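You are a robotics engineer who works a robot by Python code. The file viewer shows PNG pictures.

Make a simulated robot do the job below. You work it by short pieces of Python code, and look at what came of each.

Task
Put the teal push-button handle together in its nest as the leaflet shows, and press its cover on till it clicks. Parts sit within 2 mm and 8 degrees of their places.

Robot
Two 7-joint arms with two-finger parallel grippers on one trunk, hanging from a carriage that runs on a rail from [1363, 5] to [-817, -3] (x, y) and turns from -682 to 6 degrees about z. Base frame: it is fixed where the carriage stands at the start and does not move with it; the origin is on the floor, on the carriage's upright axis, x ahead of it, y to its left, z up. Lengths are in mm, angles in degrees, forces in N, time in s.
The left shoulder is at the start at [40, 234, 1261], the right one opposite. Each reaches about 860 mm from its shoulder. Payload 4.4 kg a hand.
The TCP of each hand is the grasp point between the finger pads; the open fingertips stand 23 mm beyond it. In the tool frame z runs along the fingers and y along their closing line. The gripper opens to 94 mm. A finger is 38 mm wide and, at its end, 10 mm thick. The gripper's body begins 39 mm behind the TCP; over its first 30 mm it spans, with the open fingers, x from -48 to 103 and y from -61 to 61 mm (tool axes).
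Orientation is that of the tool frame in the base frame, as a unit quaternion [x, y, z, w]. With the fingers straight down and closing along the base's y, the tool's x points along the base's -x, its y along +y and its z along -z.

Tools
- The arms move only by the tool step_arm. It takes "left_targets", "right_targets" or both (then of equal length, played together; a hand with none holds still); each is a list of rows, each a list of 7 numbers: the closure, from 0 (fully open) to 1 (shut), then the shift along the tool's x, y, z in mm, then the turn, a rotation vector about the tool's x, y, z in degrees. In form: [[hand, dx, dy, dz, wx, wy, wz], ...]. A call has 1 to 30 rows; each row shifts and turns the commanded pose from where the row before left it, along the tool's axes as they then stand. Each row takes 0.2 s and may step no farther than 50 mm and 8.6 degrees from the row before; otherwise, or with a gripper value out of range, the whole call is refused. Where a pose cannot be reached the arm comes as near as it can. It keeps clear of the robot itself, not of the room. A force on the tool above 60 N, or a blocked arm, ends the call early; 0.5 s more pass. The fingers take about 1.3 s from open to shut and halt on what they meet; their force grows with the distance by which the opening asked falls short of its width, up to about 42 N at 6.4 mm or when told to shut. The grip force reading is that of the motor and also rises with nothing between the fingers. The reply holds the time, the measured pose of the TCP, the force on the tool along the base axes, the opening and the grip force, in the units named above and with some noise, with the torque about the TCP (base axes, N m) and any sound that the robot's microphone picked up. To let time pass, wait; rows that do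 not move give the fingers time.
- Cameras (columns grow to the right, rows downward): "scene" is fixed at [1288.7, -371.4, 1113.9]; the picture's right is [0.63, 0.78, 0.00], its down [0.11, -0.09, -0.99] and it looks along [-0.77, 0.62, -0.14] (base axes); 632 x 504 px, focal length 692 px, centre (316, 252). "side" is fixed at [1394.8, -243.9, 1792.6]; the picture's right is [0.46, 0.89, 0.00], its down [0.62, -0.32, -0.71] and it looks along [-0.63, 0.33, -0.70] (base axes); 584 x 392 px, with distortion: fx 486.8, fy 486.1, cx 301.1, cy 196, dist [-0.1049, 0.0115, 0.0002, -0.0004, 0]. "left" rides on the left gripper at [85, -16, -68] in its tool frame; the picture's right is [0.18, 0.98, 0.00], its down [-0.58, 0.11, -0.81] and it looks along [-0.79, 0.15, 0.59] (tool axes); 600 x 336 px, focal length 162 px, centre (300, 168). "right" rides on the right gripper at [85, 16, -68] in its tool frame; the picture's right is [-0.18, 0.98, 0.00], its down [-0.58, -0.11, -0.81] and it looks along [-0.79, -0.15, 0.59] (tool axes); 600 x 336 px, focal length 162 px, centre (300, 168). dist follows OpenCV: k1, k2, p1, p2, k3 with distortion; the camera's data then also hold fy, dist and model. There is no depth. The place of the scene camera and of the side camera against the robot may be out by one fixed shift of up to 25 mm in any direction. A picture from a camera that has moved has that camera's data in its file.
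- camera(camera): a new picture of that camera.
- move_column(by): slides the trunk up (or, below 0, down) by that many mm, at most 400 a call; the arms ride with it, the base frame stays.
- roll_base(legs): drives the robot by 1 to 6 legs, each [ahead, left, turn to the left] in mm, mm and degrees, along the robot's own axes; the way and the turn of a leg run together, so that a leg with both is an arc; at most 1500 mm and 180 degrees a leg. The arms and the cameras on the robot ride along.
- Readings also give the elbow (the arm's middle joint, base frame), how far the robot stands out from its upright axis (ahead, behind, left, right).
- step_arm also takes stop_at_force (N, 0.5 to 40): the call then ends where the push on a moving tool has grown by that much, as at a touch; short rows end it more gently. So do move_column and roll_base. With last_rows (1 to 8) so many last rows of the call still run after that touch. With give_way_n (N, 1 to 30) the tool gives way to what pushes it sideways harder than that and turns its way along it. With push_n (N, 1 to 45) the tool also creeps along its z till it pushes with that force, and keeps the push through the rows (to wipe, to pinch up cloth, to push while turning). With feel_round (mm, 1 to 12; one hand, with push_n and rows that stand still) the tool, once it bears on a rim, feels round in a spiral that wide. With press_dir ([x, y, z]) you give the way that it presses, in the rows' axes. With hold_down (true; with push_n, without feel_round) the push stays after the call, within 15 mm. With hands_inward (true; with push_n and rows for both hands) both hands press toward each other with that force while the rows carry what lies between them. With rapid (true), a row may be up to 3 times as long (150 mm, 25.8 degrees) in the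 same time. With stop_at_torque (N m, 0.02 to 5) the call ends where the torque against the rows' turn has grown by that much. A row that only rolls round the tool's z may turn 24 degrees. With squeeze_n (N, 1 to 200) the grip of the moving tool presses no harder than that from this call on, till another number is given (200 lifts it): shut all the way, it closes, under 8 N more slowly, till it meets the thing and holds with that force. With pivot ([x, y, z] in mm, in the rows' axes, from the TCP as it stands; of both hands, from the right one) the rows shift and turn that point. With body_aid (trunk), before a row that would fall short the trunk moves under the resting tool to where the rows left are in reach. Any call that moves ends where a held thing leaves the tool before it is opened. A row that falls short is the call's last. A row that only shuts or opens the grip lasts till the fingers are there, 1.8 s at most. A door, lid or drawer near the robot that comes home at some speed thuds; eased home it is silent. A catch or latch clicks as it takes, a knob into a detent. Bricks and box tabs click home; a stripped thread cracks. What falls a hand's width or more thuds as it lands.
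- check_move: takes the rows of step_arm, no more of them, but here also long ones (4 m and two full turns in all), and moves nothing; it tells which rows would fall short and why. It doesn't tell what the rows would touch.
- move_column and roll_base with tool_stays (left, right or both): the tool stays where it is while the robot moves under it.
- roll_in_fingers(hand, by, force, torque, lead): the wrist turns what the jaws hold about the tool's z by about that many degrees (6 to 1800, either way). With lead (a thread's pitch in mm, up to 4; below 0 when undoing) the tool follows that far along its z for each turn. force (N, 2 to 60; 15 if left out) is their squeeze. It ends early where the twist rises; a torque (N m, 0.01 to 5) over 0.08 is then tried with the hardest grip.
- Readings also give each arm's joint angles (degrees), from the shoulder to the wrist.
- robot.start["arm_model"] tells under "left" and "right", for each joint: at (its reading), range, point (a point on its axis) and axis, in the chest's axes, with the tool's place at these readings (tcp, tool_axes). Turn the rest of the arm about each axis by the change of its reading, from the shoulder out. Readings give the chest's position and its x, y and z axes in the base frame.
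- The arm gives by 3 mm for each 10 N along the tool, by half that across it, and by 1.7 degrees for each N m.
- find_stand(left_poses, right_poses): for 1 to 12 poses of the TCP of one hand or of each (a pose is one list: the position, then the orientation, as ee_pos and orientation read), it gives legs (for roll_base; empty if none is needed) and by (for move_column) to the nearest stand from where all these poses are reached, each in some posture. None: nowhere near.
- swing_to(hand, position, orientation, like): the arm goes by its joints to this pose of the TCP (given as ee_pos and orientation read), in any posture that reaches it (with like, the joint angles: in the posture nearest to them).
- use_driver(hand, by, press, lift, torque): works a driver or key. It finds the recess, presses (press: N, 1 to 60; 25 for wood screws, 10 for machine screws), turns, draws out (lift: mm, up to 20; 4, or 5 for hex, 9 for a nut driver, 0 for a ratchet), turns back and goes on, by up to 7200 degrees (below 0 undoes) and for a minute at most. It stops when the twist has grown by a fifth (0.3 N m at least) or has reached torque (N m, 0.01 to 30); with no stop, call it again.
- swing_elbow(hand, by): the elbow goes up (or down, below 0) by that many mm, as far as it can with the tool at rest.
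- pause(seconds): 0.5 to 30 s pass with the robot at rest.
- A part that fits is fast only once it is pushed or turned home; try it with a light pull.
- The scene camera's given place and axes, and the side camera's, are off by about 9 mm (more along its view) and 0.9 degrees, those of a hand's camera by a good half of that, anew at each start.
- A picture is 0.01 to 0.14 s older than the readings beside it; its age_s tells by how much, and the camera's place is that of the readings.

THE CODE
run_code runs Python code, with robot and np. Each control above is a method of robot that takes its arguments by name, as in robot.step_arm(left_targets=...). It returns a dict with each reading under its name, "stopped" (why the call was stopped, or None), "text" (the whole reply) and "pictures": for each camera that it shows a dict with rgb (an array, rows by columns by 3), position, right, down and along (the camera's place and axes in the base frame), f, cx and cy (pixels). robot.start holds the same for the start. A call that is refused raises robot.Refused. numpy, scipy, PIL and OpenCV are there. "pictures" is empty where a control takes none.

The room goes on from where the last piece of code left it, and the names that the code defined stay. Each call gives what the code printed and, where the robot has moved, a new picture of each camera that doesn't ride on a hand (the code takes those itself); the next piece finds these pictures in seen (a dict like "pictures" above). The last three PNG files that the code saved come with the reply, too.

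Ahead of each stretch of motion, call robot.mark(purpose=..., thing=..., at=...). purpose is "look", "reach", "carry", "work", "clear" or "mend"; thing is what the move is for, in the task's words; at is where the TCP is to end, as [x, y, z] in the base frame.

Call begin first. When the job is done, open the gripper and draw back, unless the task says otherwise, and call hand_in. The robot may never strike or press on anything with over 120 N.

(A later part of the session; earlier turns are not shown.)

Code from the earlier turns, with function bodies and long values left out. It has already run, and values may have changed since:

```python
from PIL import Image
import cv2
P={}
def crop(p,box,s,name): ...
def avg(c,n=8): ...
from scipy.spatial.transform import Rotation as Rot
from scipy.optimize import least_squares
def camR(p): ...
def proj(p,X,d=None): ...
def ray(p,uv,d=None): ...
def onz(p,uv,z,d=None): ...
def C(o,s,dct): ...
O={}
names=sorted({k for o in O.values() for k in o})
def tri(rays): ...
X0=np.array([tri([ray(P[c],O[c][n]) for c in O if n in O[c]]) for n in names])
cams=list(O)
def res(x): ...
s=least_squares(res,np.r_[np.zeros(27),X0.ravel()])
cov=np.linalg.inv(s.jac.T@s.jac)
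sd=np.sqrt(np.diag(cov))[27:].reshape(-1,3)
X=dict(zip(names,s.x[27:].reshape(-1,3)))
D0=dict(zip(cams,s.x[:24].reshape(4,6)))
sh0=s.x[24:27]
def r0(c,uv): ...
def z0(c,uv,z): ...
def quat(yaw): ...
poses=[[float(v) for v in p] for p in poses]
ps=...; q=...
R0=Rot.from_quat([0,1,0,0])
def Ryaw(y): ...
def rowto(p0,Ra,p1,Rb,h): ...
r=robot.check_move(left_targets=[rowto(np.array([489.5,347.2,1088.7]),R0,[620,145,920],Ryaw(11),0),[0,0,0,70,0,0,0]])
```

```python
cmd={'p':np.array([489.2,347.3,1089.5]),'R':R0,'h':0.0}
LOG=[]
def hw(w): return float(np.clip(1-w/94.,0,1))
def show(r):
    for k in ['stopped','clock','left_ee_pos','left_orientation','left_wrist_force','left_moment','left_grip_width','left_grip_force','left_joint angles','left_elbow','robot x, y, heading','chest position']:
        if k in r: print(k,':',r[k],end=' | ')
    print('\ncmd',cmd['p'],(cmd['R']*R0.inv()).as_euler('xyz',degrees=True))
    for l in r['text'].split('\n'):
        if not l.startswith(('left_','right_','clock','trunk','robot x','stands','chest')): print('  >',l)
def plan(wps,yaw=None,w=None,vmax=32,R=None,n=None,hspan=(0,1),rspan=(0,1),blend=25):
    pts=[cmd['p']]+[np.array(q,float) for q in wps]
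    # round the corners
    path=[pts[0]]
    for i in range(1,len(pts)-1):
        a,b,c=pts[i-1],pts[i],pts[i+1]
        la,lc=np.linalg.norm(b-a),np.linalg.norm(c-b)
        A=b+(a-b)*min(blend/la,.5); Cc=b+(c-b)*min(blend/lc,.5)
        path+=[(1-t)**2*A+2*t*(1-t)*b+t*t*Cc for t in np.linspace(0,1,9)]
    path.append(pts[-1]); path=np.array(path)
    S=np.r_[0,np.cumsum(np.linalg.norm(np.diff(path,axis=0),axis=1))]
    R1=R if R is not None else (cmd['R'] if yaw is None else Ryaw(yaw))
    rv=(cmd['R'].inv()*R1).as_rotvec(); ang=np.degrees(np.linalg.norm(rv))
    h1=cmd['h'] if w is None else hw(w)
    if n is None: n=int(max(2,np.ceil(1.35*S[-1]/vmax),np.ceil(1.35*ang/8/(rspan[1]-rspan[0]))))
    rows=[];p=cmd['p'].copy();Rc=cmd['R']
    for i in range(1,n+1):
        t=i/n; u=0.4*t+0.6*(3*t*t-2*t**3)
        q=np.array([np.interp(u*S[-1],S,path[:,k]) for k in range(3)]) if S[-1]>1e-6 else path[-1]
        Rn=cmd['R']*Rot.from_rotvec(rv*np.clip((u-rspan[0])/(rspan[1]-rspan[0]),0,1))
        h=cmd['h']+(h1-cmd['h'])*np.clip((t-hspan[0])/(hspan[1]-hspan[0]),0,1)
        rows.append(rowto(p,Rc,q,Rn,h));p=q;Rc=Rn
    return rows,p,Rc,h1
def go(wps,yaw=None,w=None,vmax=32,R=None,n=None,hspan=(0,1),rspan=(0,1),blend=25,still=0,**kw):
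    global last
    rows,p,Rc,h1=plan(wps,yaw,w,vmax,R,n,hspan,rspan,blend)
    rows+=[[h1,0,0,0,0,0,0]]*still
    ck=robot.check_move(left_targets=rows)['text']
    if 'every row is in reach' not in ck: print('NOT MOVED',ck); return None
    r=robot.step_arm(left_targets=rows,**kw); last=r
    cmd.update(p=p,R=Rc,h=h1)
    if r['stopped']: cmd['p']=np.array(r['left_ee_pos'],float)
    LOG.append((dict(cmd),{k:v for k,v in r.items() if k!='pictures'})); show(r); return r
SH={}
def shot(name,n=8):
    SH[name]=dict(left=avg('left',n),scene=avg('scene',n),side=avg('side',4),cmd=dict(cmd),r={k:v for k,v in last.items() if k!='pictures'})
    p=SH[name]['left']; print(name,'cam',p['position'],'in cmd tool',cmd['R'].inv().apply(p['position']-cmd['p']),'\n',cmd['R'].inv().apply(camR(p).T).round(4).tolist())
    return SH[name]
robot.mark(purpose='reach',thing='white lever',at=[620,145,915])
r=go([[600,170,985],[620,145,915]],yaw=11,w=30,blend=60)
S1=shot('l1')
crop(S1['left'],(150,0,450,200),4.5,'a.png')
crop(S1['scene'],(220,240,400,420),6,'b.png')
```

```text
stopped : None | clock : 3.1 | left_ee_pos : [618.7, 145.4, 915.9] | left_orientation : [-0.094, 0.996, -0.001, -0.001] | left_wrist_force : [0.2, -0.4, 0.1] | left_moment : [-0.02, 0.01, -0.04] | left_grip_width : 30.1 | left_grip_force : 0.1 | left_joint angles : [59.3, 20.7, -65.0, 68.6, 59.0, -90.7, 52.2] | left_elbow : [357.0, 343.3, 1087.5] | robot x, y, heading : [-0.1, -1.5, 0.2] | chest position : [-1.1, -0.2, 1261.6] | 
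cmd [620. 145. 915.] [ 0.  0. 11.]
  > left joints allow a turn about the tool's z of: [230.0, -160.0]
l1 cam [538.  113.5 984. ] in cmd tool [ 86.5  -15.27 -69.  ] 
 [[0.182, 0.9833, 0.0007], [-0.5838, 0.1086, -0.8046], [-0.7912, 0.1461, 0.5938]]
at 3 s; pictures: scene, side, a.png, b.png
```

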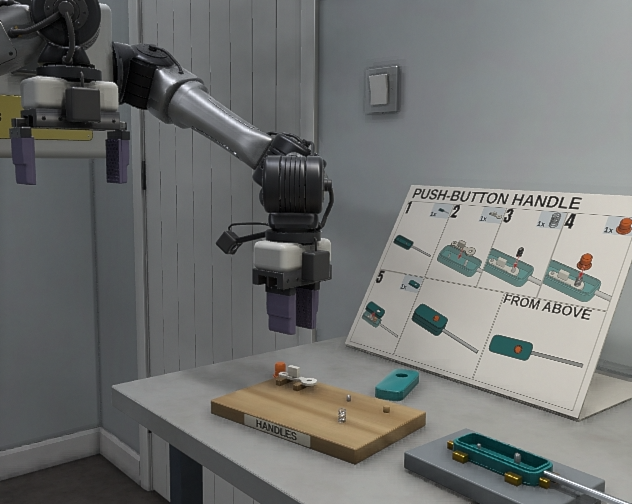

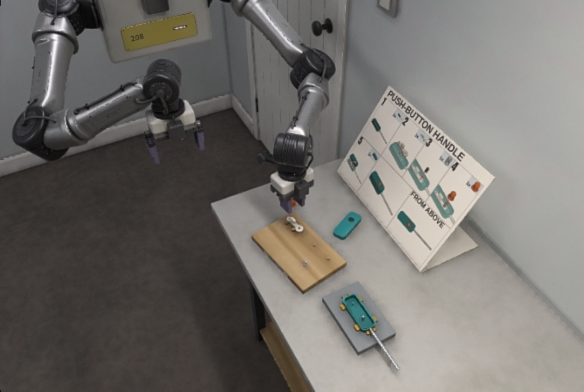

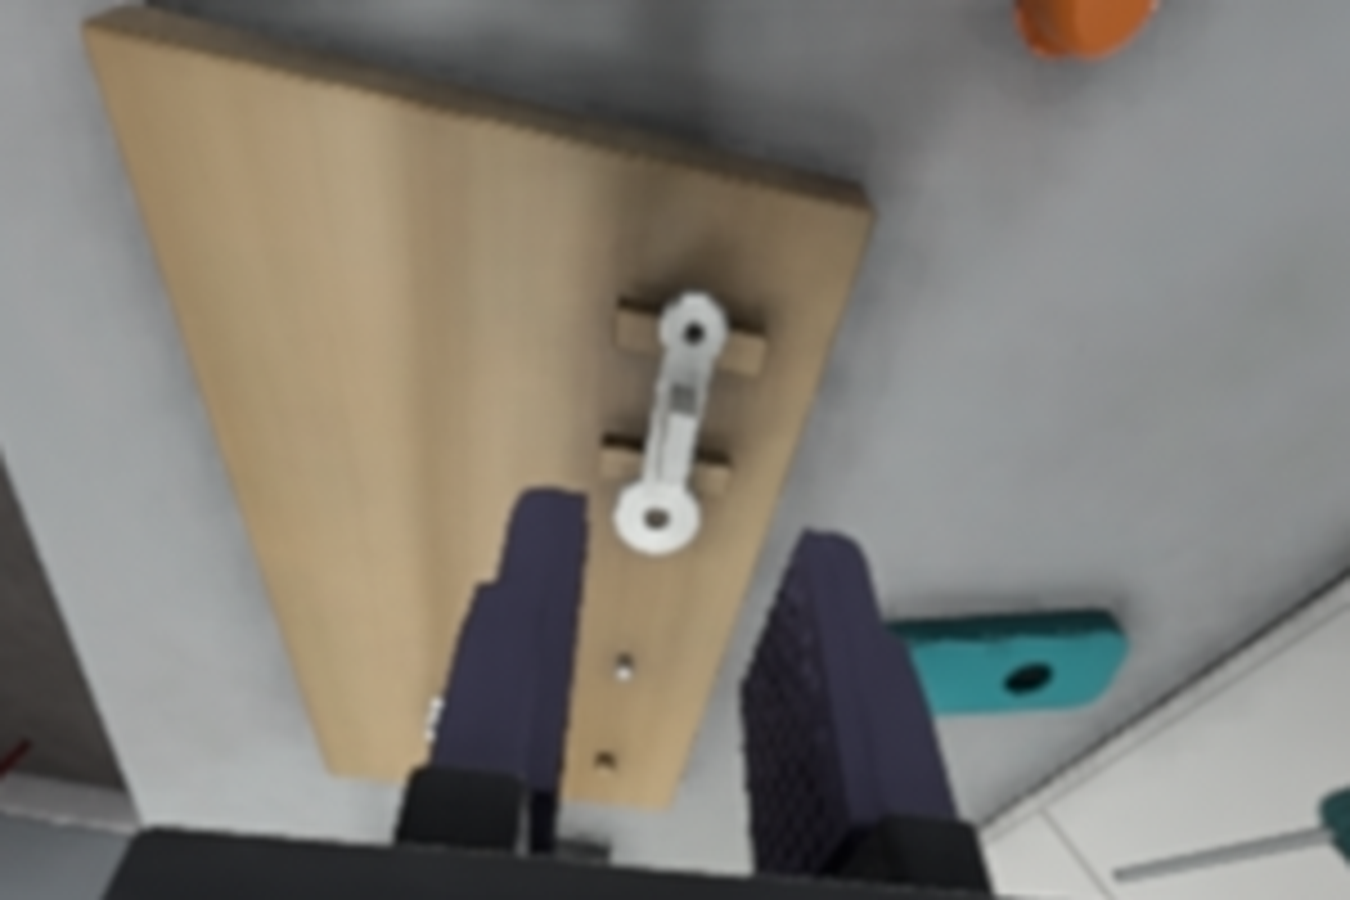

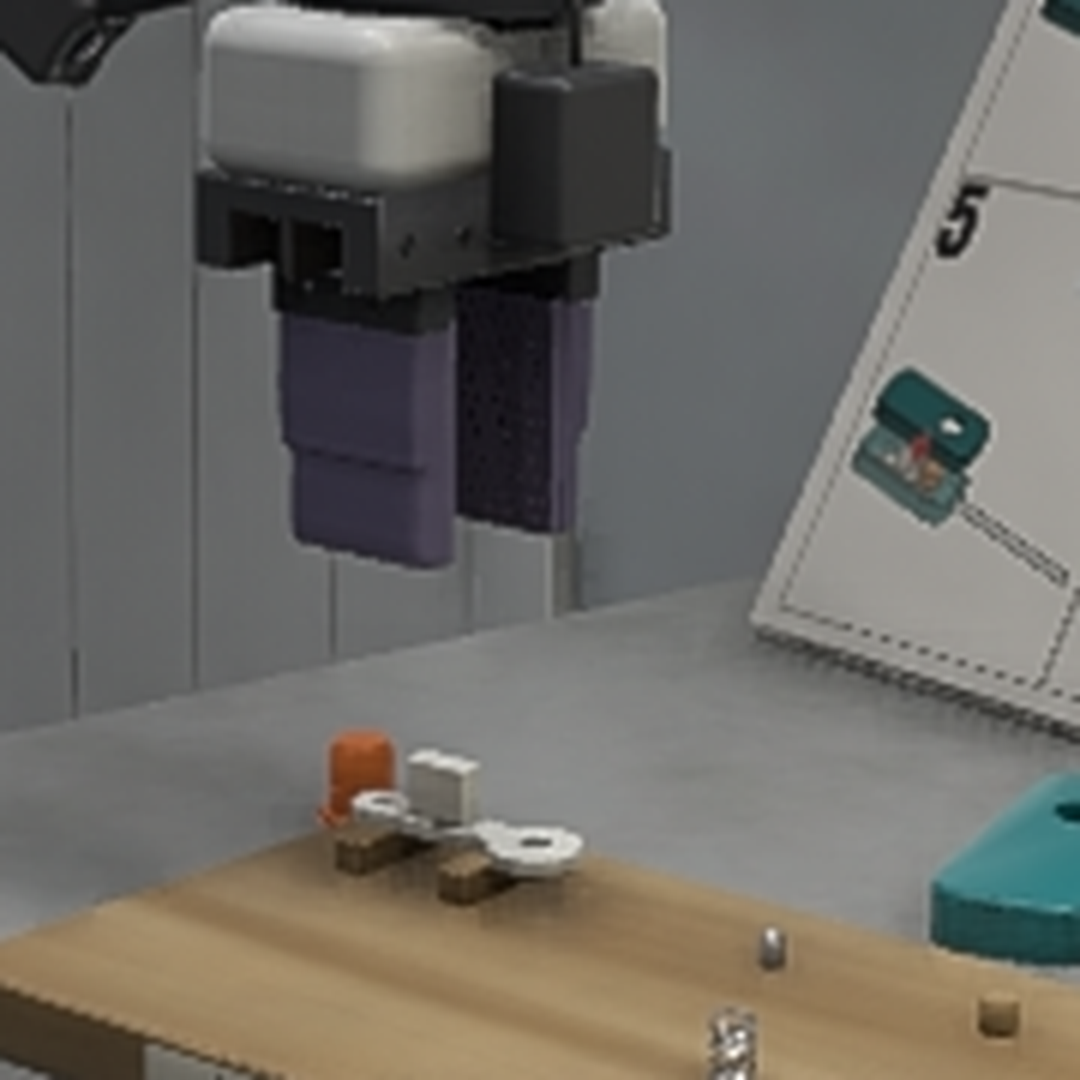

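```python
from PIL import ImageDraw
def zoom(p,box,s,marks=None,gain=None,gamma=1,grid=True):
    a=p['rgb'] if isinstance(p,dict) else p
    im=Image.fromarray(a).crop(box); im=im.resize((int(im.width*s),int(im.height*s)),Image.BICUBIC)
    if gamma!=1: im=Image.fromarray((255*(np.array(im)/255.)**gamma).astype(np.uint8))
    d=ImageDraw.Draw(im)
    if grid:
        for x in range((box[0]+9)//10*10,box[2],10): d.line([((x-box[0])*s,0),((x-box[0])*s,8)],fill='yellow'); d.text(((x-box[0])*s+2,8),str(x),fill='yellow')
        for y in range((box[1]+9)//10*10,box[3],10): d.line([(0,(y-box[1])*s),(8,(y-box[1])*s)],fill='yellow'); d.text((10,(y-box[1])*s-5),str(y),fill='yellow')
    for m in (marks or []):
        pts,col=m; pts=(np.atleast_2d(pts)-box[:2])*s
        if len(pts)==1: x,y=pts[0]; d.line([(x-5,y),(x+5,y)],fill=col); d.line([(x,y-5),(x,y+5)],fill=col)
        else: d.line([tuple(q) for q in pts],fill=col)
    return im
def side(ims,name):
    W=sum(i.width for i in ims);H=max(i.height for i in ims);o=Image.new('RGB',(W,H));x=0
    for i in ims:o.paste(i,(x,0));x+=i.width
    o.save(name)
zoom(S1['left'],(255,55,355,165),11,gamma=.8).save('a.png')
side([zoom(P['left'],(195,90,255,170),11,gamma=.6),zoom(P['left'],(335,110,395,190),11,gamma=.6)],'b.png')
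zoom(S1['scene'],(260,310,330,395),13).save('c.png')
```

```text
at 3 s; pictures: a.png, b.png, c.png
```

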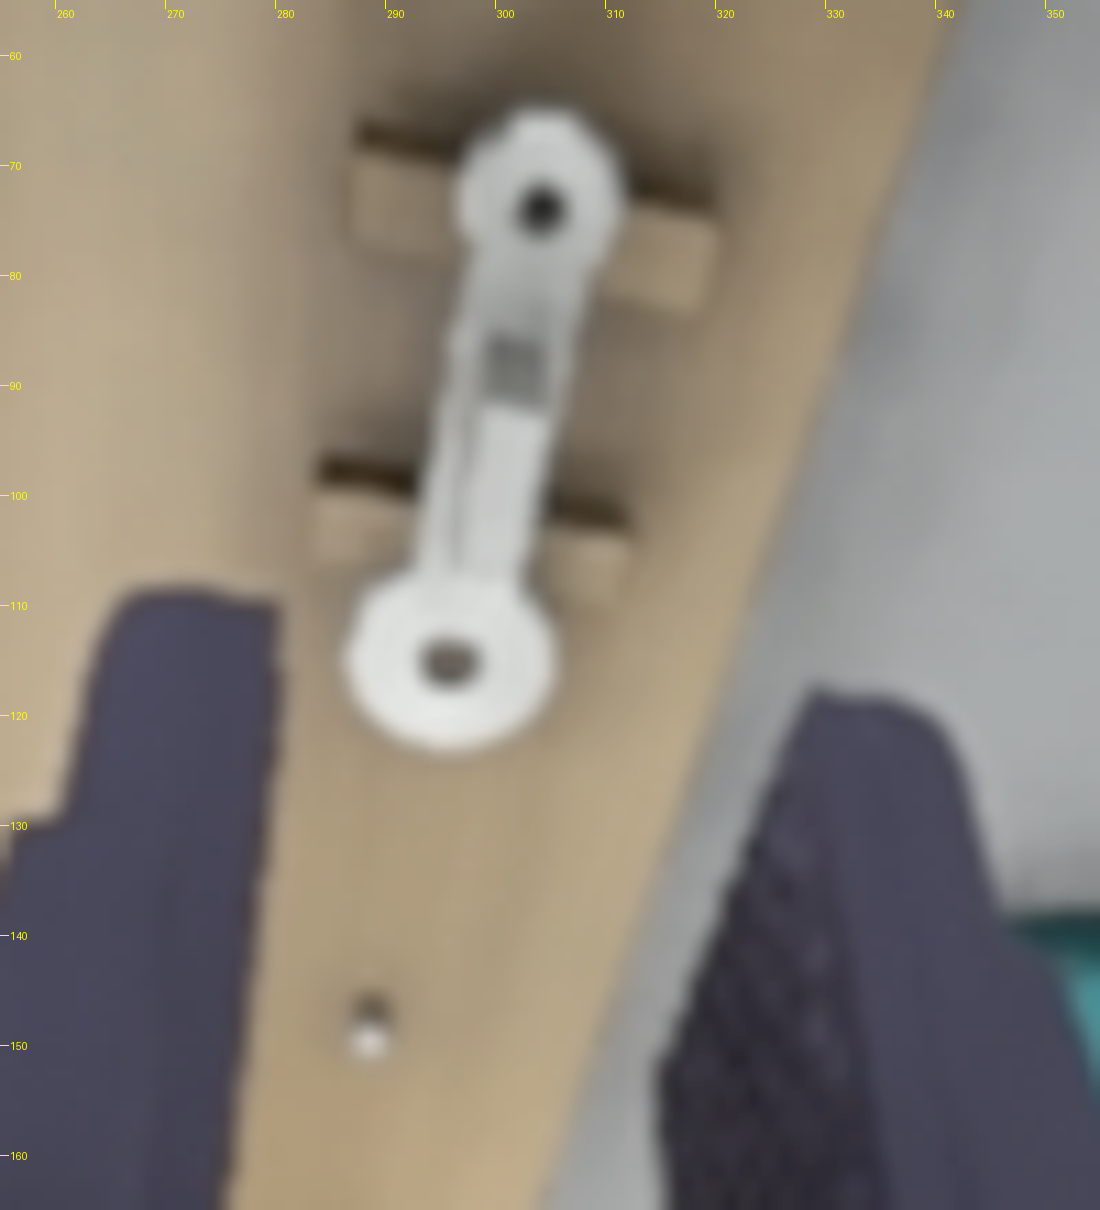

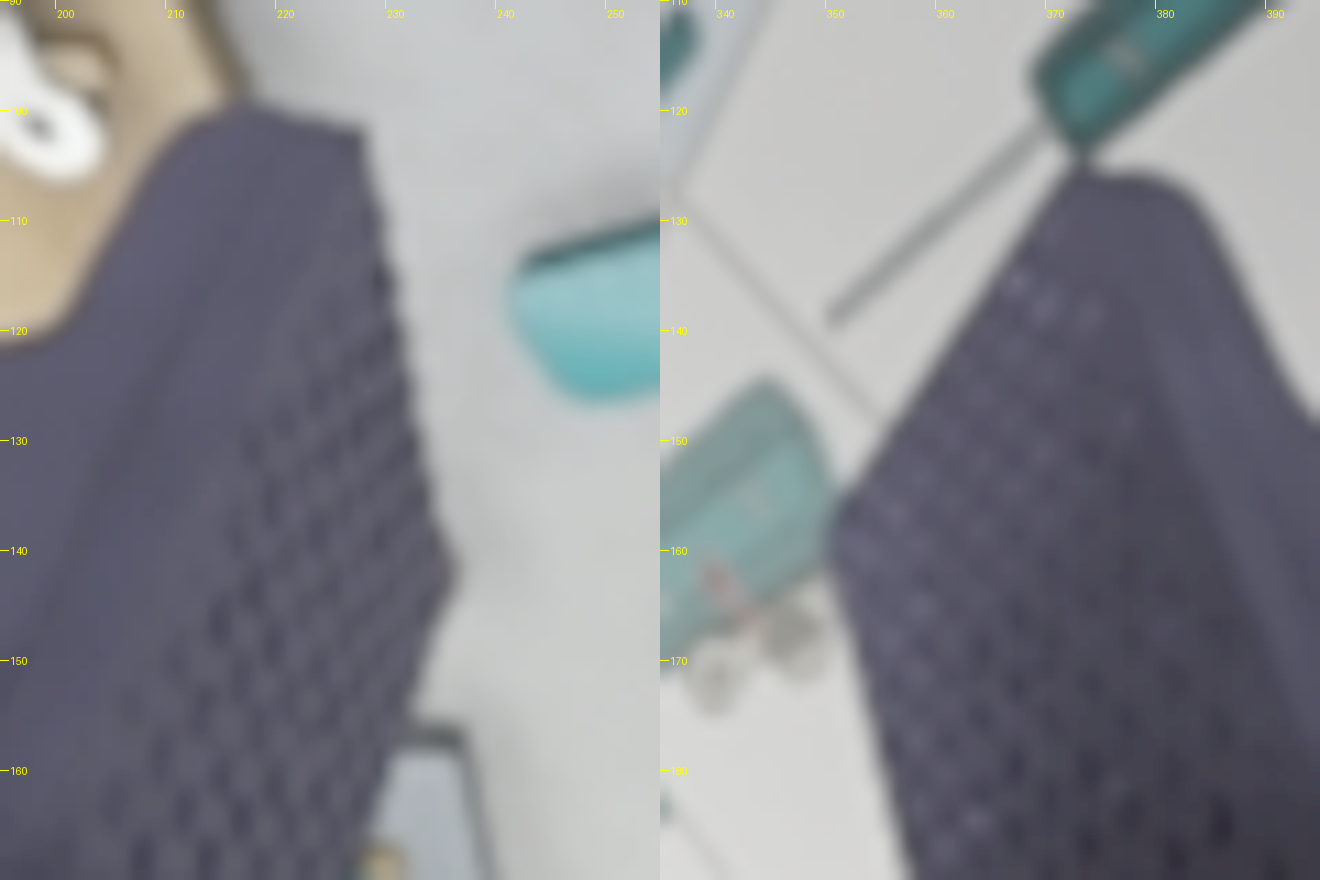

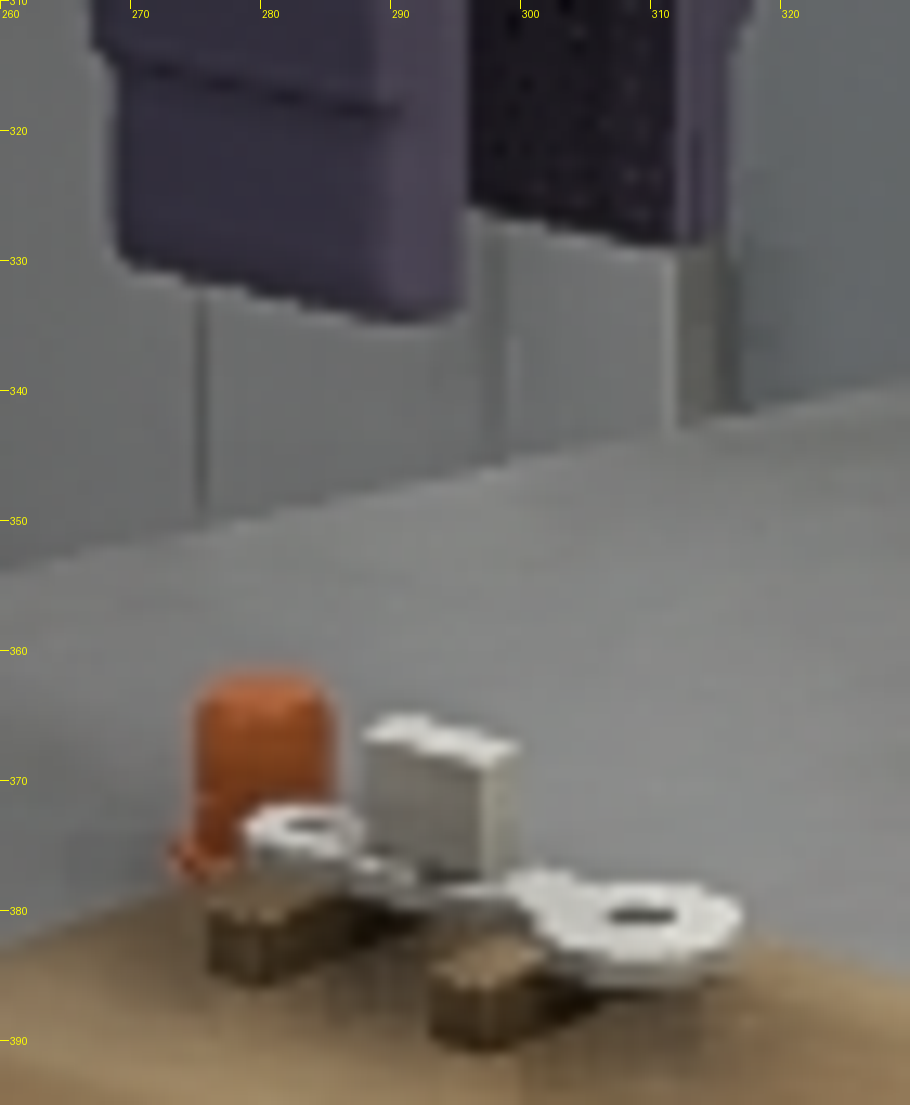

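```python
Mp=np.array([85.,-16.,-68.])
a_=np.arctan2(16,85); e_=np.arcsin(0.5925)
al=np.array([-np.cos(a_)*np.cos(e_),np.sin(a_)*np.cos(e_),np.sin(e_)]); ri=np.array([np.sin(a_),np.cos(a_),0]); MR=np.array([ri,np.cross(al,ri),al]).T
print(MR.T.round(4).tolist())
def toolpose(p):
    Rt=camR(p)@MR.T; return np.array(p['position'])-Rt@Mp,Rt
SH['s0']=dict(left=P['left'],scene=P['scene'],side=P['side'],r={'left_grip_width':94.0})
# observations: (shot,cam,name,uv,sigma); names starting with F are finger corners, H are held points
OB=[]
def add(sn,cam,dct,sig=0.4):
    for k,v in dct.items(): OB.append((sn,cam,k,np.array(v,float),sig))
add('s0','scene',O['scene']);add('s0','side',O['side'],.5);add('s0','left',O['left'],.5);add('s0','right',O['right'],.5)
add('s0','left',{**C((195,90),11,{'F+-':(364,127),'F--':(461,572)}),**C((335-60,110),11,{'F++':(1079,160),'F-+':(823,535)})},.5)
add('l1','left',C((255,55),11,{'F+-':(283,598),'F++':(812,682),'F-+':(655,1072)}),.4)
add('l1','left',C((255,55),11,{'ls':(541,208),'lb':(450,662),'pin':(369,1042),'t1':(510,408)}),.3)
add('l1','left',C((150,0),4.5,{'A':(83,24),'D':(877,211),'C':(670,808),'B':(331,773),'cov':(1028,678),'peg':(605,768)}),.5)
add('l1','scene',C((260,310),13,{'F--':(467,312),'F-+':(676,248),'t1':(386,724),'t2':(500,752)}),.5)
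add('s0','scene',C((280,30),6,{'F--':(297,941),'F-+':(565,936),'F++':(470,932)}),.6)
CON=[lambda X:(X['B'][2]-X['A'][2])/.3,lambda X:(X['C'][2]-X['A'][2])/.3,lambda X:(X['D'][2]-X['A'][2])/.3,
 lambda X:(X['N2'][2]-X['N1'][2])/.3,lambda X:(X['N3'][2]-X['N1'][2])/.3,lambda X:(X['ls'][2]-X['lb'][2])/.3,lambda X:(X['t1'][2]-X['t2'][2])/.2,
 lambda X:np.cross(X['lb']-X['ls'],X['t1']-X['ls'])[2]/44/.2,lambda X:np.cross(X['lb']-X['ls'],X['t2']-X['ls'])[2]/44/.2]
XI=dict(X); XI['t1']=np.array([614,144,841.]);XI['t2']=np.array([630,147,841.])
CAL={}
def corr(p,d):
    q=dict(p);R=camR(p);q['position']=np.array(p['position'])+R@d[:3];R=R@Rot.from_rotvec(np.radians(d[3:6])).as_matrix()
    q['right'],q['down'],q['along']=R.T; return q
def shotpose(sn,e):
    t,Rt=toolpose(SH[sn]['left']); return t+e[:3],Rot.from_rotvec(np.radians(e[3:])).as_matrix()@Rt
def handcam(sn,e,d):
    t,Rt=shotpose(sn,e);q=dict(SH[sn]['left']);q['position']=t+Rt@Mp;q['right'],q['down'],q['along']=(Rt@MR).T
    return corr(q,d)
def BA(verbose=True):
    sns=sorted({o[0] for o in OB}); nm=sorted({o[2] for o in OB if o[2][0]!='F'})
    def unpack(x):
        D=dict(zip(['scene','side','left','right'],x[:24].reshape(4,6))); fg=x[24:27]
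        E=dict(zip(sns,x[27:27+6*len(sns)].reshape(-1,6))); Xx=dict(zip(nm,x[27+6*len(sns):].reshape(-1,3))); return D,fg,E,Xx
    def f(x,det=False):
        D,fg,E,Xx=unpack(x); r=[]
        cm={c:corr(P[c],D[c]) for c in ['scene','side','right']}; hc={sn:handcam(sn,E[sn],D['left']) for sn in sns}; tp={sn:shotpose(sn,E[sn]) for sn in sns}
        for sn,c,k,uv,sg in OB:
            if k[0]=='F':
                w=SH[sn]['r']['left_grip_width']; q=np.array([(19+fg[0])*(1 if k[1]=='+' else -1),(w/2+fg[1])*(1 if k[2]=='+' else -1),23+fg[2]]); Y=tp[sn][0]+tp[sn][1]@q
            elif k[0]=='H': Y=tp[sn][0]+tp[sn][1]@Xx[k]
            else: Y=Xx[k]
            e=proj(hc[sn] if c=='left' else cm[c],Y)-uv; r+=list(e/sg)
            if det and np.abs(e/sg).max()>1.8: print('  res',sn,c,k,e)
        for c in D: r+=list(D[c]/(np.array([12,12,14,.6,.6,.6]) if c in('scene','side') else np.array([3,3,4,.4,.4,.4])))
        r+=list(fg/[1,.5,.7])
        for sn in sns: r+=list(E[sn]/[.5,.5,.5,.1,.1,.1])
        r+=[c(Xx) for c in CON]
        for k in nm: r+=list((Xx[k]-XI[k])/50)
        return np.array(r)
    x0=np.r_[np.ravel([CAL.get('D',{}).get(c,np.zeros(6)) for c in ['scene','side','left','right']]),np.zeros(3+6*len(sns)),np.ravel([XI[k] for k in nm])]
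    s=least_squares(f,x0,loss='soft_l1',f_scale=2); D,fg,E,Xx=unpack(s.x); f(s.x,verbose)
    sd=unpack(np.sqrt(np.diag(np.linalg.inv(s.jac.T@s.jac))))
    CAL.update(D=D,fg=fg,E=E,X=Xx,sd=sd); XI.update(Xx)
    print('cost',s.cost,'n',len(s.fun)-len(s.x),'fg',fg); print('left',D['left'],sd[0]['left'],'scene',D['scene'])
    return Xx
X=BA()
for k in X: print(k,X[k],CAL['sd'][3][k])
print(CAL['E']); print(toolpose(S1['left'])[0])
d=X['lb']-X['ls'];print(np.linalg.norm(d),np.degrees(np.arctan2(d[1],d[0])),[(X[k]-X['ls'])@d/np.linalg.norm(d) for k in('t1','t2')])
```

```text
[[0.185, 0.9827, 0.0], [-0.5823, 0.1096, -0.8056], [-0.7917, 0.149, 0.5925]]
  res s0 left F-- [-0.66  0.95]
  res s0 left F-+ [ 0.25 -1.05]
cost 22.738350583647414 n 147 fg [-0.75  0.82  0.1 ]
left [ 0.15  2.73  3.69 -0.08 -0.12 -0.1 ] [0.39 0.7  0.72 0.17 0.16 0.15] scene [ -3.98   4.79 -18.49   0.29   1.03  -0.32]
A [600.99  33.72 817.79] [0.76 0.82 1.09]
B [814.09  73.47 817.73] [1.34 1.06 1.12]
C [788.94 208.96 817.83] [1.1  1.03 1.1 ]
D [575.19 168.94 817.85] [0.68 0.69 1.12]
N1 [854.77 102.16 820.49] [1.84 1.66 1.47]
N2 [853.06 201.69 820.48] [1.82 1.92 1.47]
N3 [1010.84  201.38  820.5 ] [1.95 2.23 1.5 ]
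btn [536.25 186.52 820.13] [0.79 0.77 1.16]
cov [670.12 294.71 815.22] [0.82 0.95 1.16]
lb [645.81 150.45 831.35] [0.69 0.63 1.04]
ls [602.93 142.27 831.32] [0.63 0.58 1.04]
pb [950.04 152.68 839.24] [2.08 2.26 1.69]
peg [761.   172.07 824.49] [1.06 0.92 1.14]
pin [707.31 161.8  826.34] [0.85 0.73 1.09]
ps [905.34 153.89 833.  ] [2.01 2.12 1.63]
spr [749.13 113.31 832.28] [2.   1.73 1.5 ]
t1 [613.03 144.07 843.64] [0.65 0.58 1.07]
t2 [627.56 146.97 843.65] [1.04 0.61 1.07]
{'l1': array([ 0.11, -0.08,  0.22, -0.01,  0.  , -0.02]), 's0': array([-0.05,  0.07, -0.25,  0.01,  0.01,  0.05])}
[618.39 145.1  915.86]
43.65284644139258 10.800572426198608 [np.float64(10.26598253012411), np.float64(25.087157891876096)]
at 3 s; pictures: none, as the robot has not moved
```

```python
robot.mark(purpose='reach',thing='white lever',at=[621.7,145.9,857])
r=go([[623.2,145.7,856.3]],yaw=10.8,w=18,vmax=16,still=1)
S2=shot('l2'); print(toolpose(S2['left'])[0])
def hc(sn): return handcam(sn,CAL['E'].get(sn,np.zeros(6)),CAL['D']['left'])
def sc(sn,c='scene'): return corr(SH[sn][c],CAL['D'][c])
def mk(cam,keys,col='red'): return [(proj(cam,XI[k]),col) for k in keys]
def fing(sn):
    t,Rt=shotpose(sn,CAL['E'].get(sn,np.zeros(6)));fg=CAL['fg'];w=SH[sn]['r']['left_grip_width']
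    return [t+Rt@np.array([(19+fg[0])*a,(w/2+fg[1])*b,23+fg[2]]) for a in(1,-1) for b in(1,-1)]
zoom(S2['left'],(255,85,355,185),11,mk(hc('l2'),['ls','lb','t1','t2'])+[(proj(hc('l2'),q),'lime') for q in fing('l2')],gamma=.8).save('a.png')
zoom(S2['scene'],(260,340,330,400),14,mk(sc('l2'),['ls','lb','t1','t2'])+[(proj(sc('l2'),q),'lime') for q in fing('l2')]).save('b.png')
```

```text
stopped : None | clock : 5.0 | left_ee_pos : [623.5, 146.1, 857.5] | left_orientation : [-0.094, 0.996, 0.0, -0.003] | left_wrist_force : [-0.6, -0.2, 0.1] | left_moment : [-0.01, 0.02, 0.03] | left_grip_width : 17.6 | left_grip_force : 0.1 | left_joint angles : [57.2, 18.0, -67.5, 60.2, 58.0, -83.7, 48.7] | left_elbow : [353.3, 324.9, 1071.6] | robot x, y, heading : [-0.1, -1.5, 0.2] | chest position : [-0.2, 0.5, 1259.5] | 
cmd [623.2 145.7 856.3] [ 0.   0.  10.8]
  > left joints allow a turn about the tool's z of: [220.0, -160.0]
l2 cam [543.6 114.8 927.4] in cmd tool [ 83.98 -15.44 -71.1 ] 
 [[0.1868, 0.9824, -0.0003], [-0.5846, 0.111, -0.8037], [-0.7895, 0.1503, 0.595]]
[623.83 146.53 859.13]
at 5 s; pictures: scene, side, a.png, b.png
```

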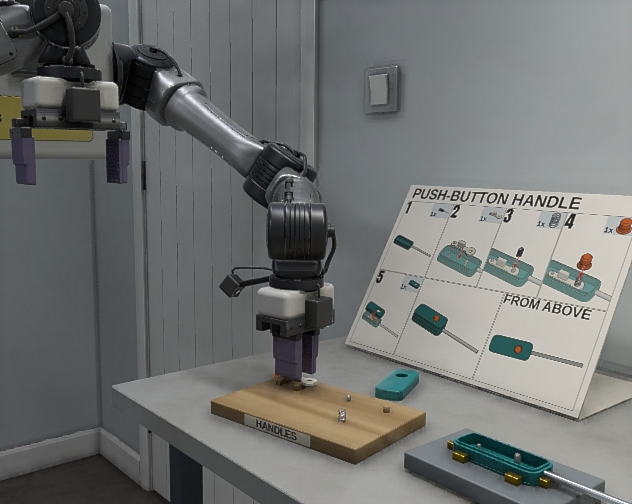

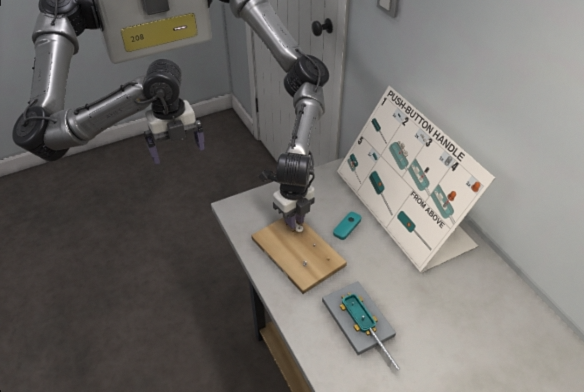

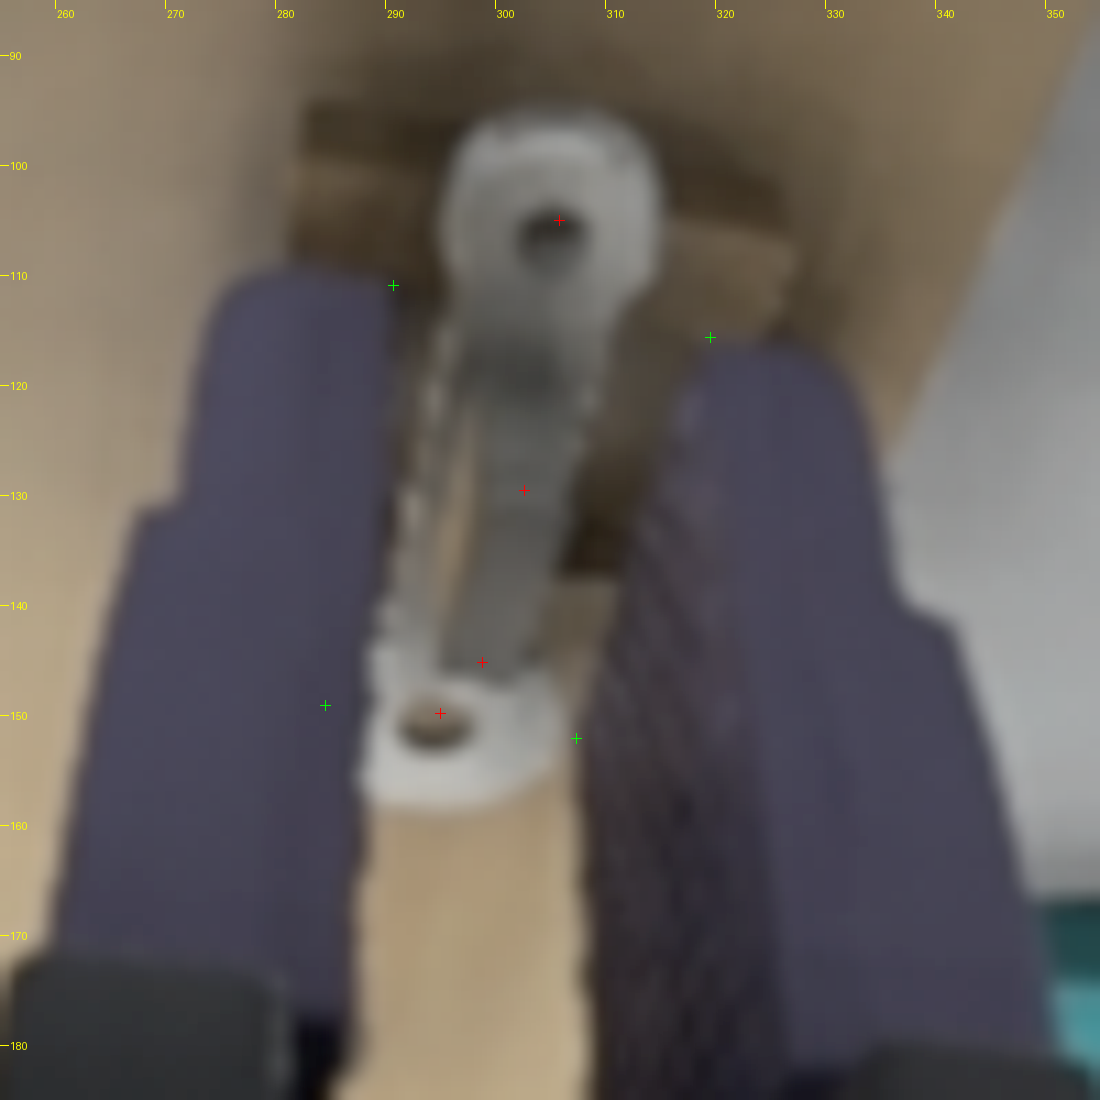

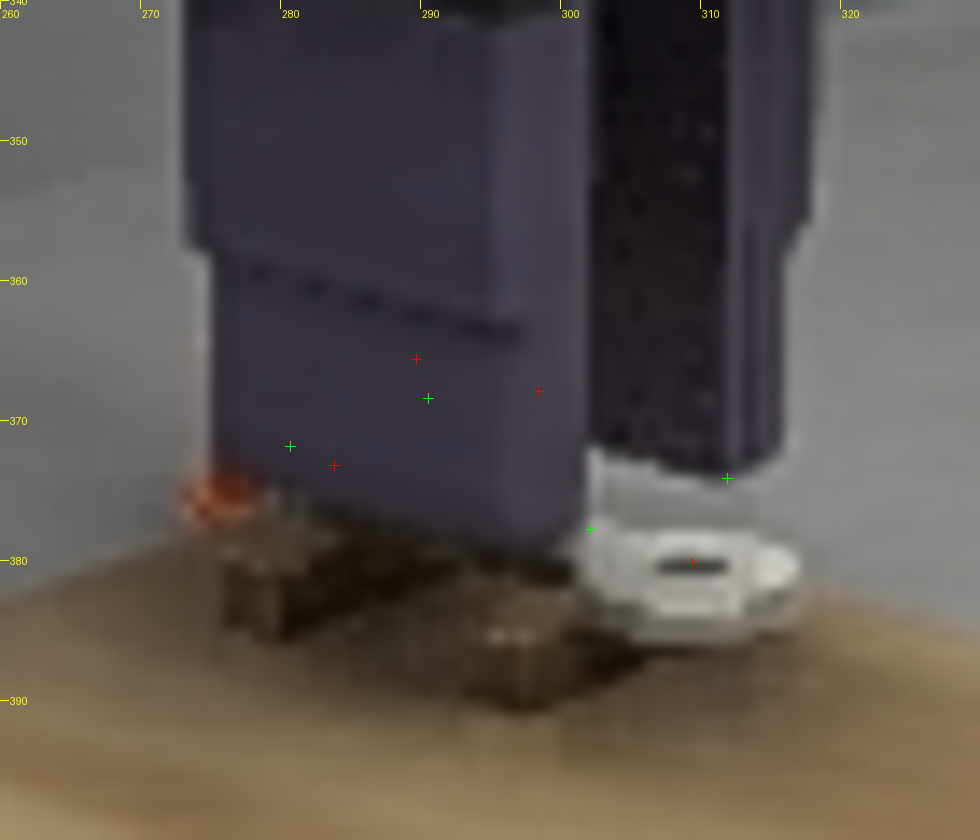

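```python
def prior(sn):
    S=SH[sn]
    if 'pri' not in S:
        t,Rt=toolpose(S['left']); ts=[t];Rs=[Rot.from_matrix(Rt)]
        if 'left_ee_pos' in S['r']: ts.append(np.array(S['r']['left_ee_pos']));Rs.append(Rot.from_quat(S['r']['left_orientation']))
        if 'cmd' in S and np.linalg.norm(S['cmd']['p']-np.mean(ts,0))<3: ts.append(S['cmd']['p']);Rs.append(S['cmd']['R'])
        S['pri']=(np.mean(ts,0),Rot.concatenate(Rs).mean().as_matrix())
    return S['pri']
SH['s0']['r'].update(left_ee_pos=[489.5,347.2,1088.7],left_orientation=[0,1,0,0])
def shotpose(sn,e):
    t,Rt=prior(sn); return t+e[:3],Rot.from_rotvec(np.radians(e[3:])).as_matrix()@Rt
add('l2','left',C((255,85),11,{'ls':(551,243),'lb':(436,724),'t2':(478,680)}),.3)
add('l2','left',C((255,85),11,{'F+-':(395,283),'F++':(708,338),'F-+':(575,738)}),.5)
add('l2','scene',C((260,340),14,{'F-+':(727,482),'F--':(588,535)}),.5)
X=BA()
def intool(sn,Y):
    t,Rt=shotpose(sn,CAL['E'].get(sn,np.zeros(6))); return (np.array(Y)-t)@Rt
for k in ['ls','lb','t1','t2']: print(k,X[k],intool('l2',X[k]))
for sn in ['l1','l2']: print(shotpose(sn,CAL['E'][sn])[0],SH[sn]['cmd']['p'])
```

```text
res s0 left F-- [-0.6   0.97]
  res s0 left F-+ [ 0.16 -0.99]
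cost 23.829206355507225 n 163 fg [-0.69  0.8   0.08]
left [ 0.24  2.66  3.6  -0.12 -0.15 -0.14] [0.35 0.67 0.67 0.16 0.15 0.14] scene [ -3.28   4.7  -19.15   0.24   0.99  -0.31]
ls [603.62 142.03 830.79] [20.28 -0.52 27.08]
lb [646.31 150.21 830.77] [-23.18  -0.51  26.99]
t1 [613.6  143.82 843.18] [10.18 -0.64 14.67]
t2 [628.12 146.78 843.19] [-4.64 -0.46 14.62]
[619.06 144.83 915.6 ] [620. 145. 915.]
[623.52 146.36 857.82] [623.2 145.7 856.3]
at 5 s; pictures: none, as the robot has not moved
```

```python
robot.mark(purpose='reach',thing='white lever',at=[622,145.6,856.8])
tg=cmd['p']+cmd['R'].apply([1.3,-0.5,1.0])
r=go([tg],w=0,n=3,still=4,squeeze_n=30)
S3=shot('l3')
zoom(S3['left'],(255,85,355,185),11,mk(hc('l3'),['ls','lb','t1','t2'])+[(proj(hc('l3'),q),'lime') for q in fing('l3')],gamma=.8).save('a.png')
zoom(S3['scene'],(260,340,330,400),14,mk(sc('l3'),['ls','lb','t1','t2'])+[(proj(sc('l3'),q),'lime') for q in fing('l3')]).save('b.png')
```

```text
stopped : None | clock : 7.1 | left_ee_pos : [621.5, 144.0, 857.4] | left_orientation : [-0.094, 0.996, 0.0, -0.002] | left_wrist_force : [1.0, 1.2, 3.5] | left_moment : [0.04, 0.05, -0.01] | left_grip_width : 4.9 | left_grip_force : 26.1 | left_joint angles : [57.1, 17.9, -67.5, 60.4, 57.9, -83.7, 48.9] | left_elbow : [351.5, 321.0, 1071.6] | robot x, y, heading : [-0.1, -1.5, 0.2] | chest position : [0.0, 0.7, 1259.5] | 
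cmd [622.02 144.97 855.3 ] [ 0.   0.  10.8]
  > left joints allow a turn about the tool's z of: [220.0, -160.0]
l3 cam [541.5 113.5 926.6] in cmd tool [ 84.99 -15.82 -71.3 ] 
 [[0.1838, 0.983, -0.0012], [-0.5845, 0.1083, -0.8041], [-0.7903, 0.1485, 0.5944]]
at 7 s; pictures: scene, side, a.png, b.png
```

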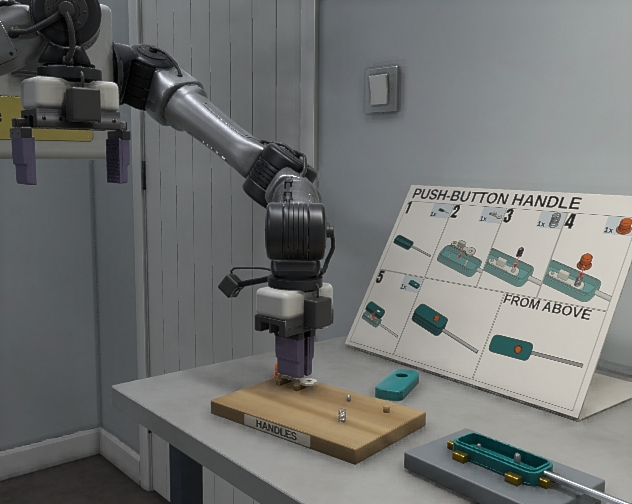

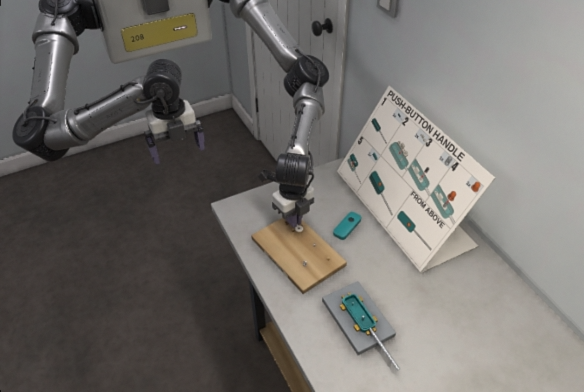

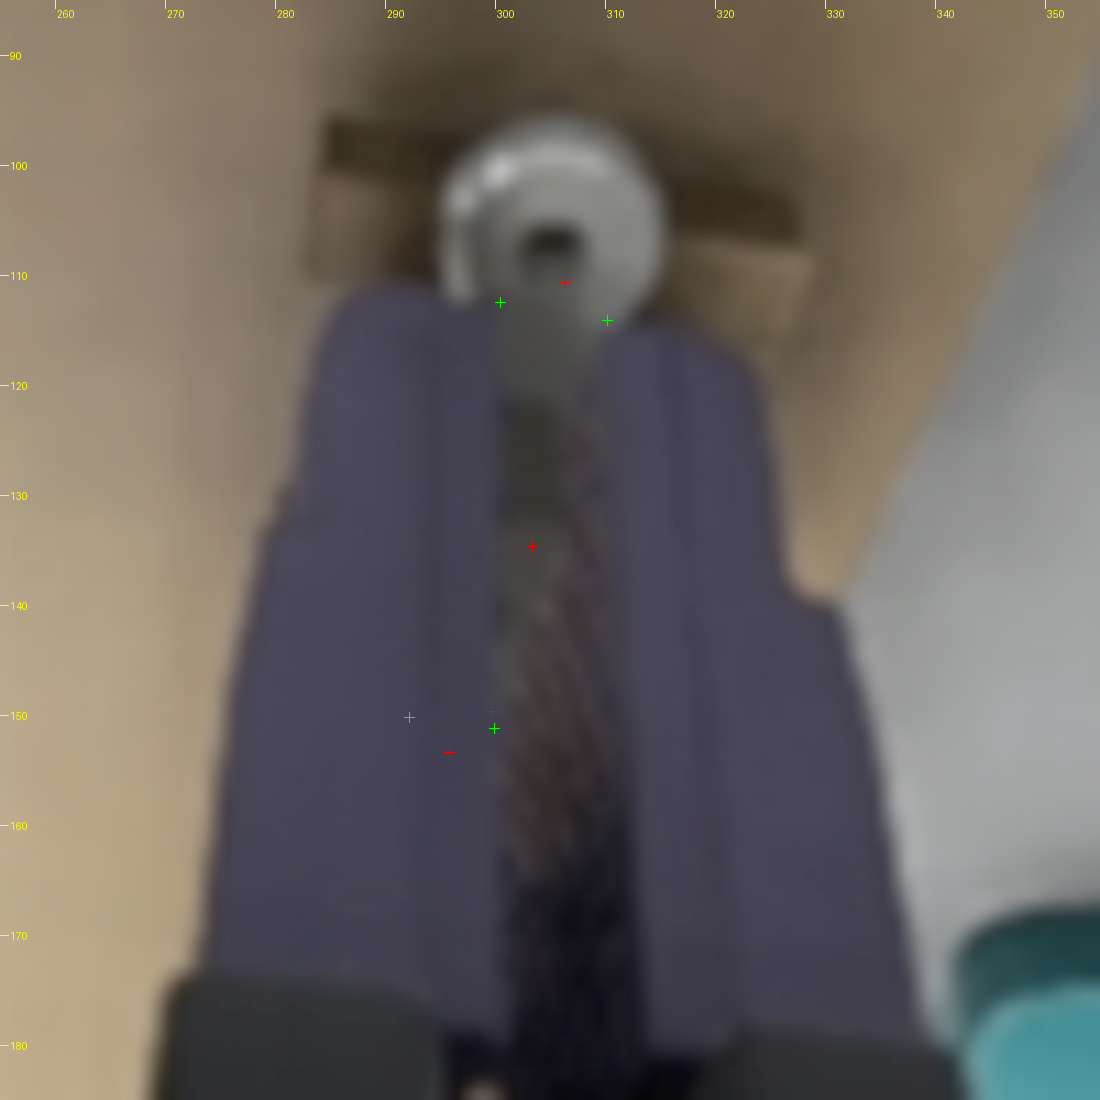

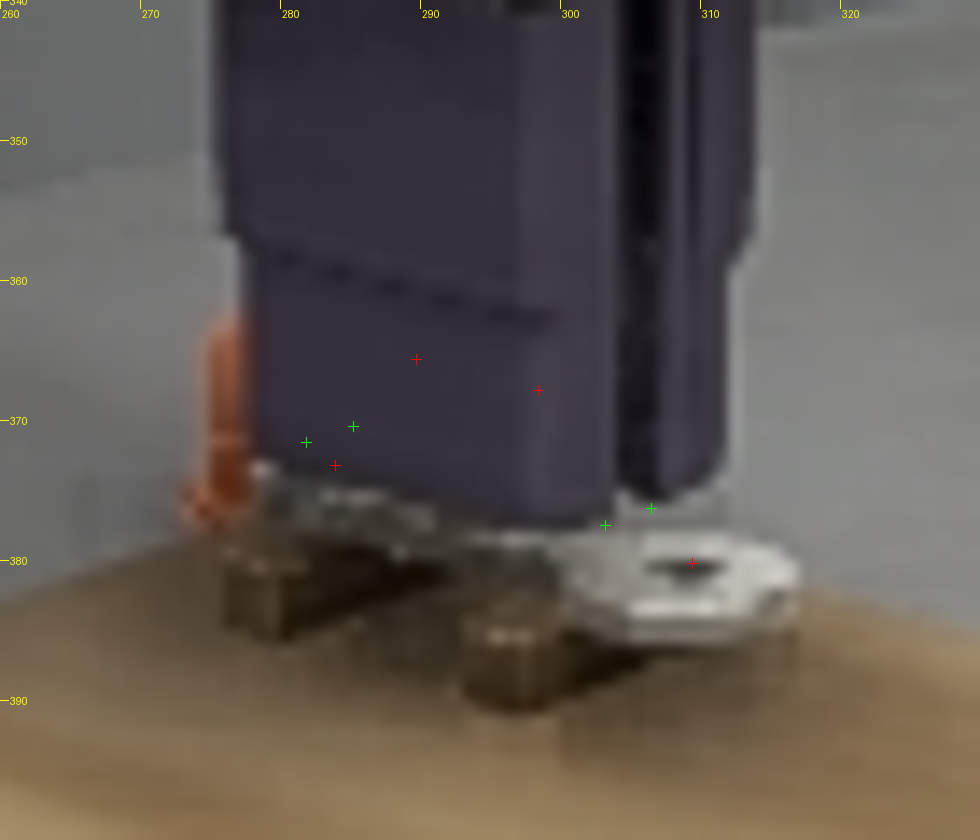

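```python
robot.mark(purpose='carry',thing='white lever',at=[940,141,945])
r=go([[622,145,885],[625,141,945]],yaw=-0.5,rspan=(0.25,1),vmax=28)
def drive(dx):
    global last
    x0=np.array(last['robot x, y, heading'])
    r=robot.roll_base(legs=[[float(dx),0,0]]); last=r
    x1=np.array(r['robot x, y, heading']); print('base',x0,x1)
    cmd['p']=cmd['p']+np.array([x1[0]-x0[0],-0.0*(x1[1]-x0[1]),0])
    LOG.append((dict(cmd),{k:v for k,v in r.items() if k!='pictures'})); show(r); return r
if r and not r['stopped'] and r['left_grip_width']>3:
    r=drive(315)
    S4=shot('n1')
    zoom(S4['left'],(230,0,380,130),8,mk(hc('n1'),['ps','pb']),gamma=.8).save('a.png')
    zoom(S4['scene'],(430,300,590,500),6,mk(sc('n1'),['ps','pb'])+[(proj(sc('n1'),q),'lime') for q in fing('n1')]).save('b.png')
```

```text
stopped : None | clock : 8.5 | left_ee_pos : [623.7, 141.9, 943.7] | left_orientation : [0.003, 1.0, -0.001, 0.001] | left_wrist_force : [-0.2, 0.0, -0.5] | left_moment : [-0.02, 0.0, -0.03] | left_grip_width : 4.9 | left_grip_force : 25.0 | left_joint angles : [62.5, 21.1, -65.8, 70.1, 61.4, -92.9, 42.3] | left_elbow : [366.4, 342.3, 1107.6] | robot x, y, heading : [-0.1, -1.5, 0.2] | chest position : [-0.2, 0.6, 1259.5] | 
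cmd [625. 141. 945.] [ 0.   0.  -0.5]
  > left joints allow a turn about the tool's z of: [220.0, -180.0]
base [-0.1 -1.5  0.2] [326.8   1.8   0.6]
stopped : None | clock : 11.1 | left_ee_pos : [945.2, 147.2, 944.1] | left_orientation : [0.0, 1.0, -0.001, 0.0] | left_wrist_force : [0.4, -0.1, -0.7] | left_moment : [-0.04, -0.01, 0.03] | left_grip_width : 4.9 | left_grip_force : 26.4 | left_joint angles : [62.4, 21.1, -65.8, 70.0, 61.4, -92.8, 42.3] | left_elbow : [685.0, 346.6, 1104.9] | robot x, y, heading : [326.8, 1.8, 0.6] | chest position : [321.6, 2.2, 1260.5] | 
cmd [951.9 141.  945. ] [ 0.   0.  -0.5]
n1 cam [ 860.1  131.2 1013.5] in cmd tool [ 91.71 -10.6  -68.5 ] 
 [[0.1931, 0.9812, 0.0012], [-0.5805, 0.1153, -0.8061], [-0.791, 0.155, 0.5918]]
at 11 s; pictures: scene, side, a.png, b.png
```

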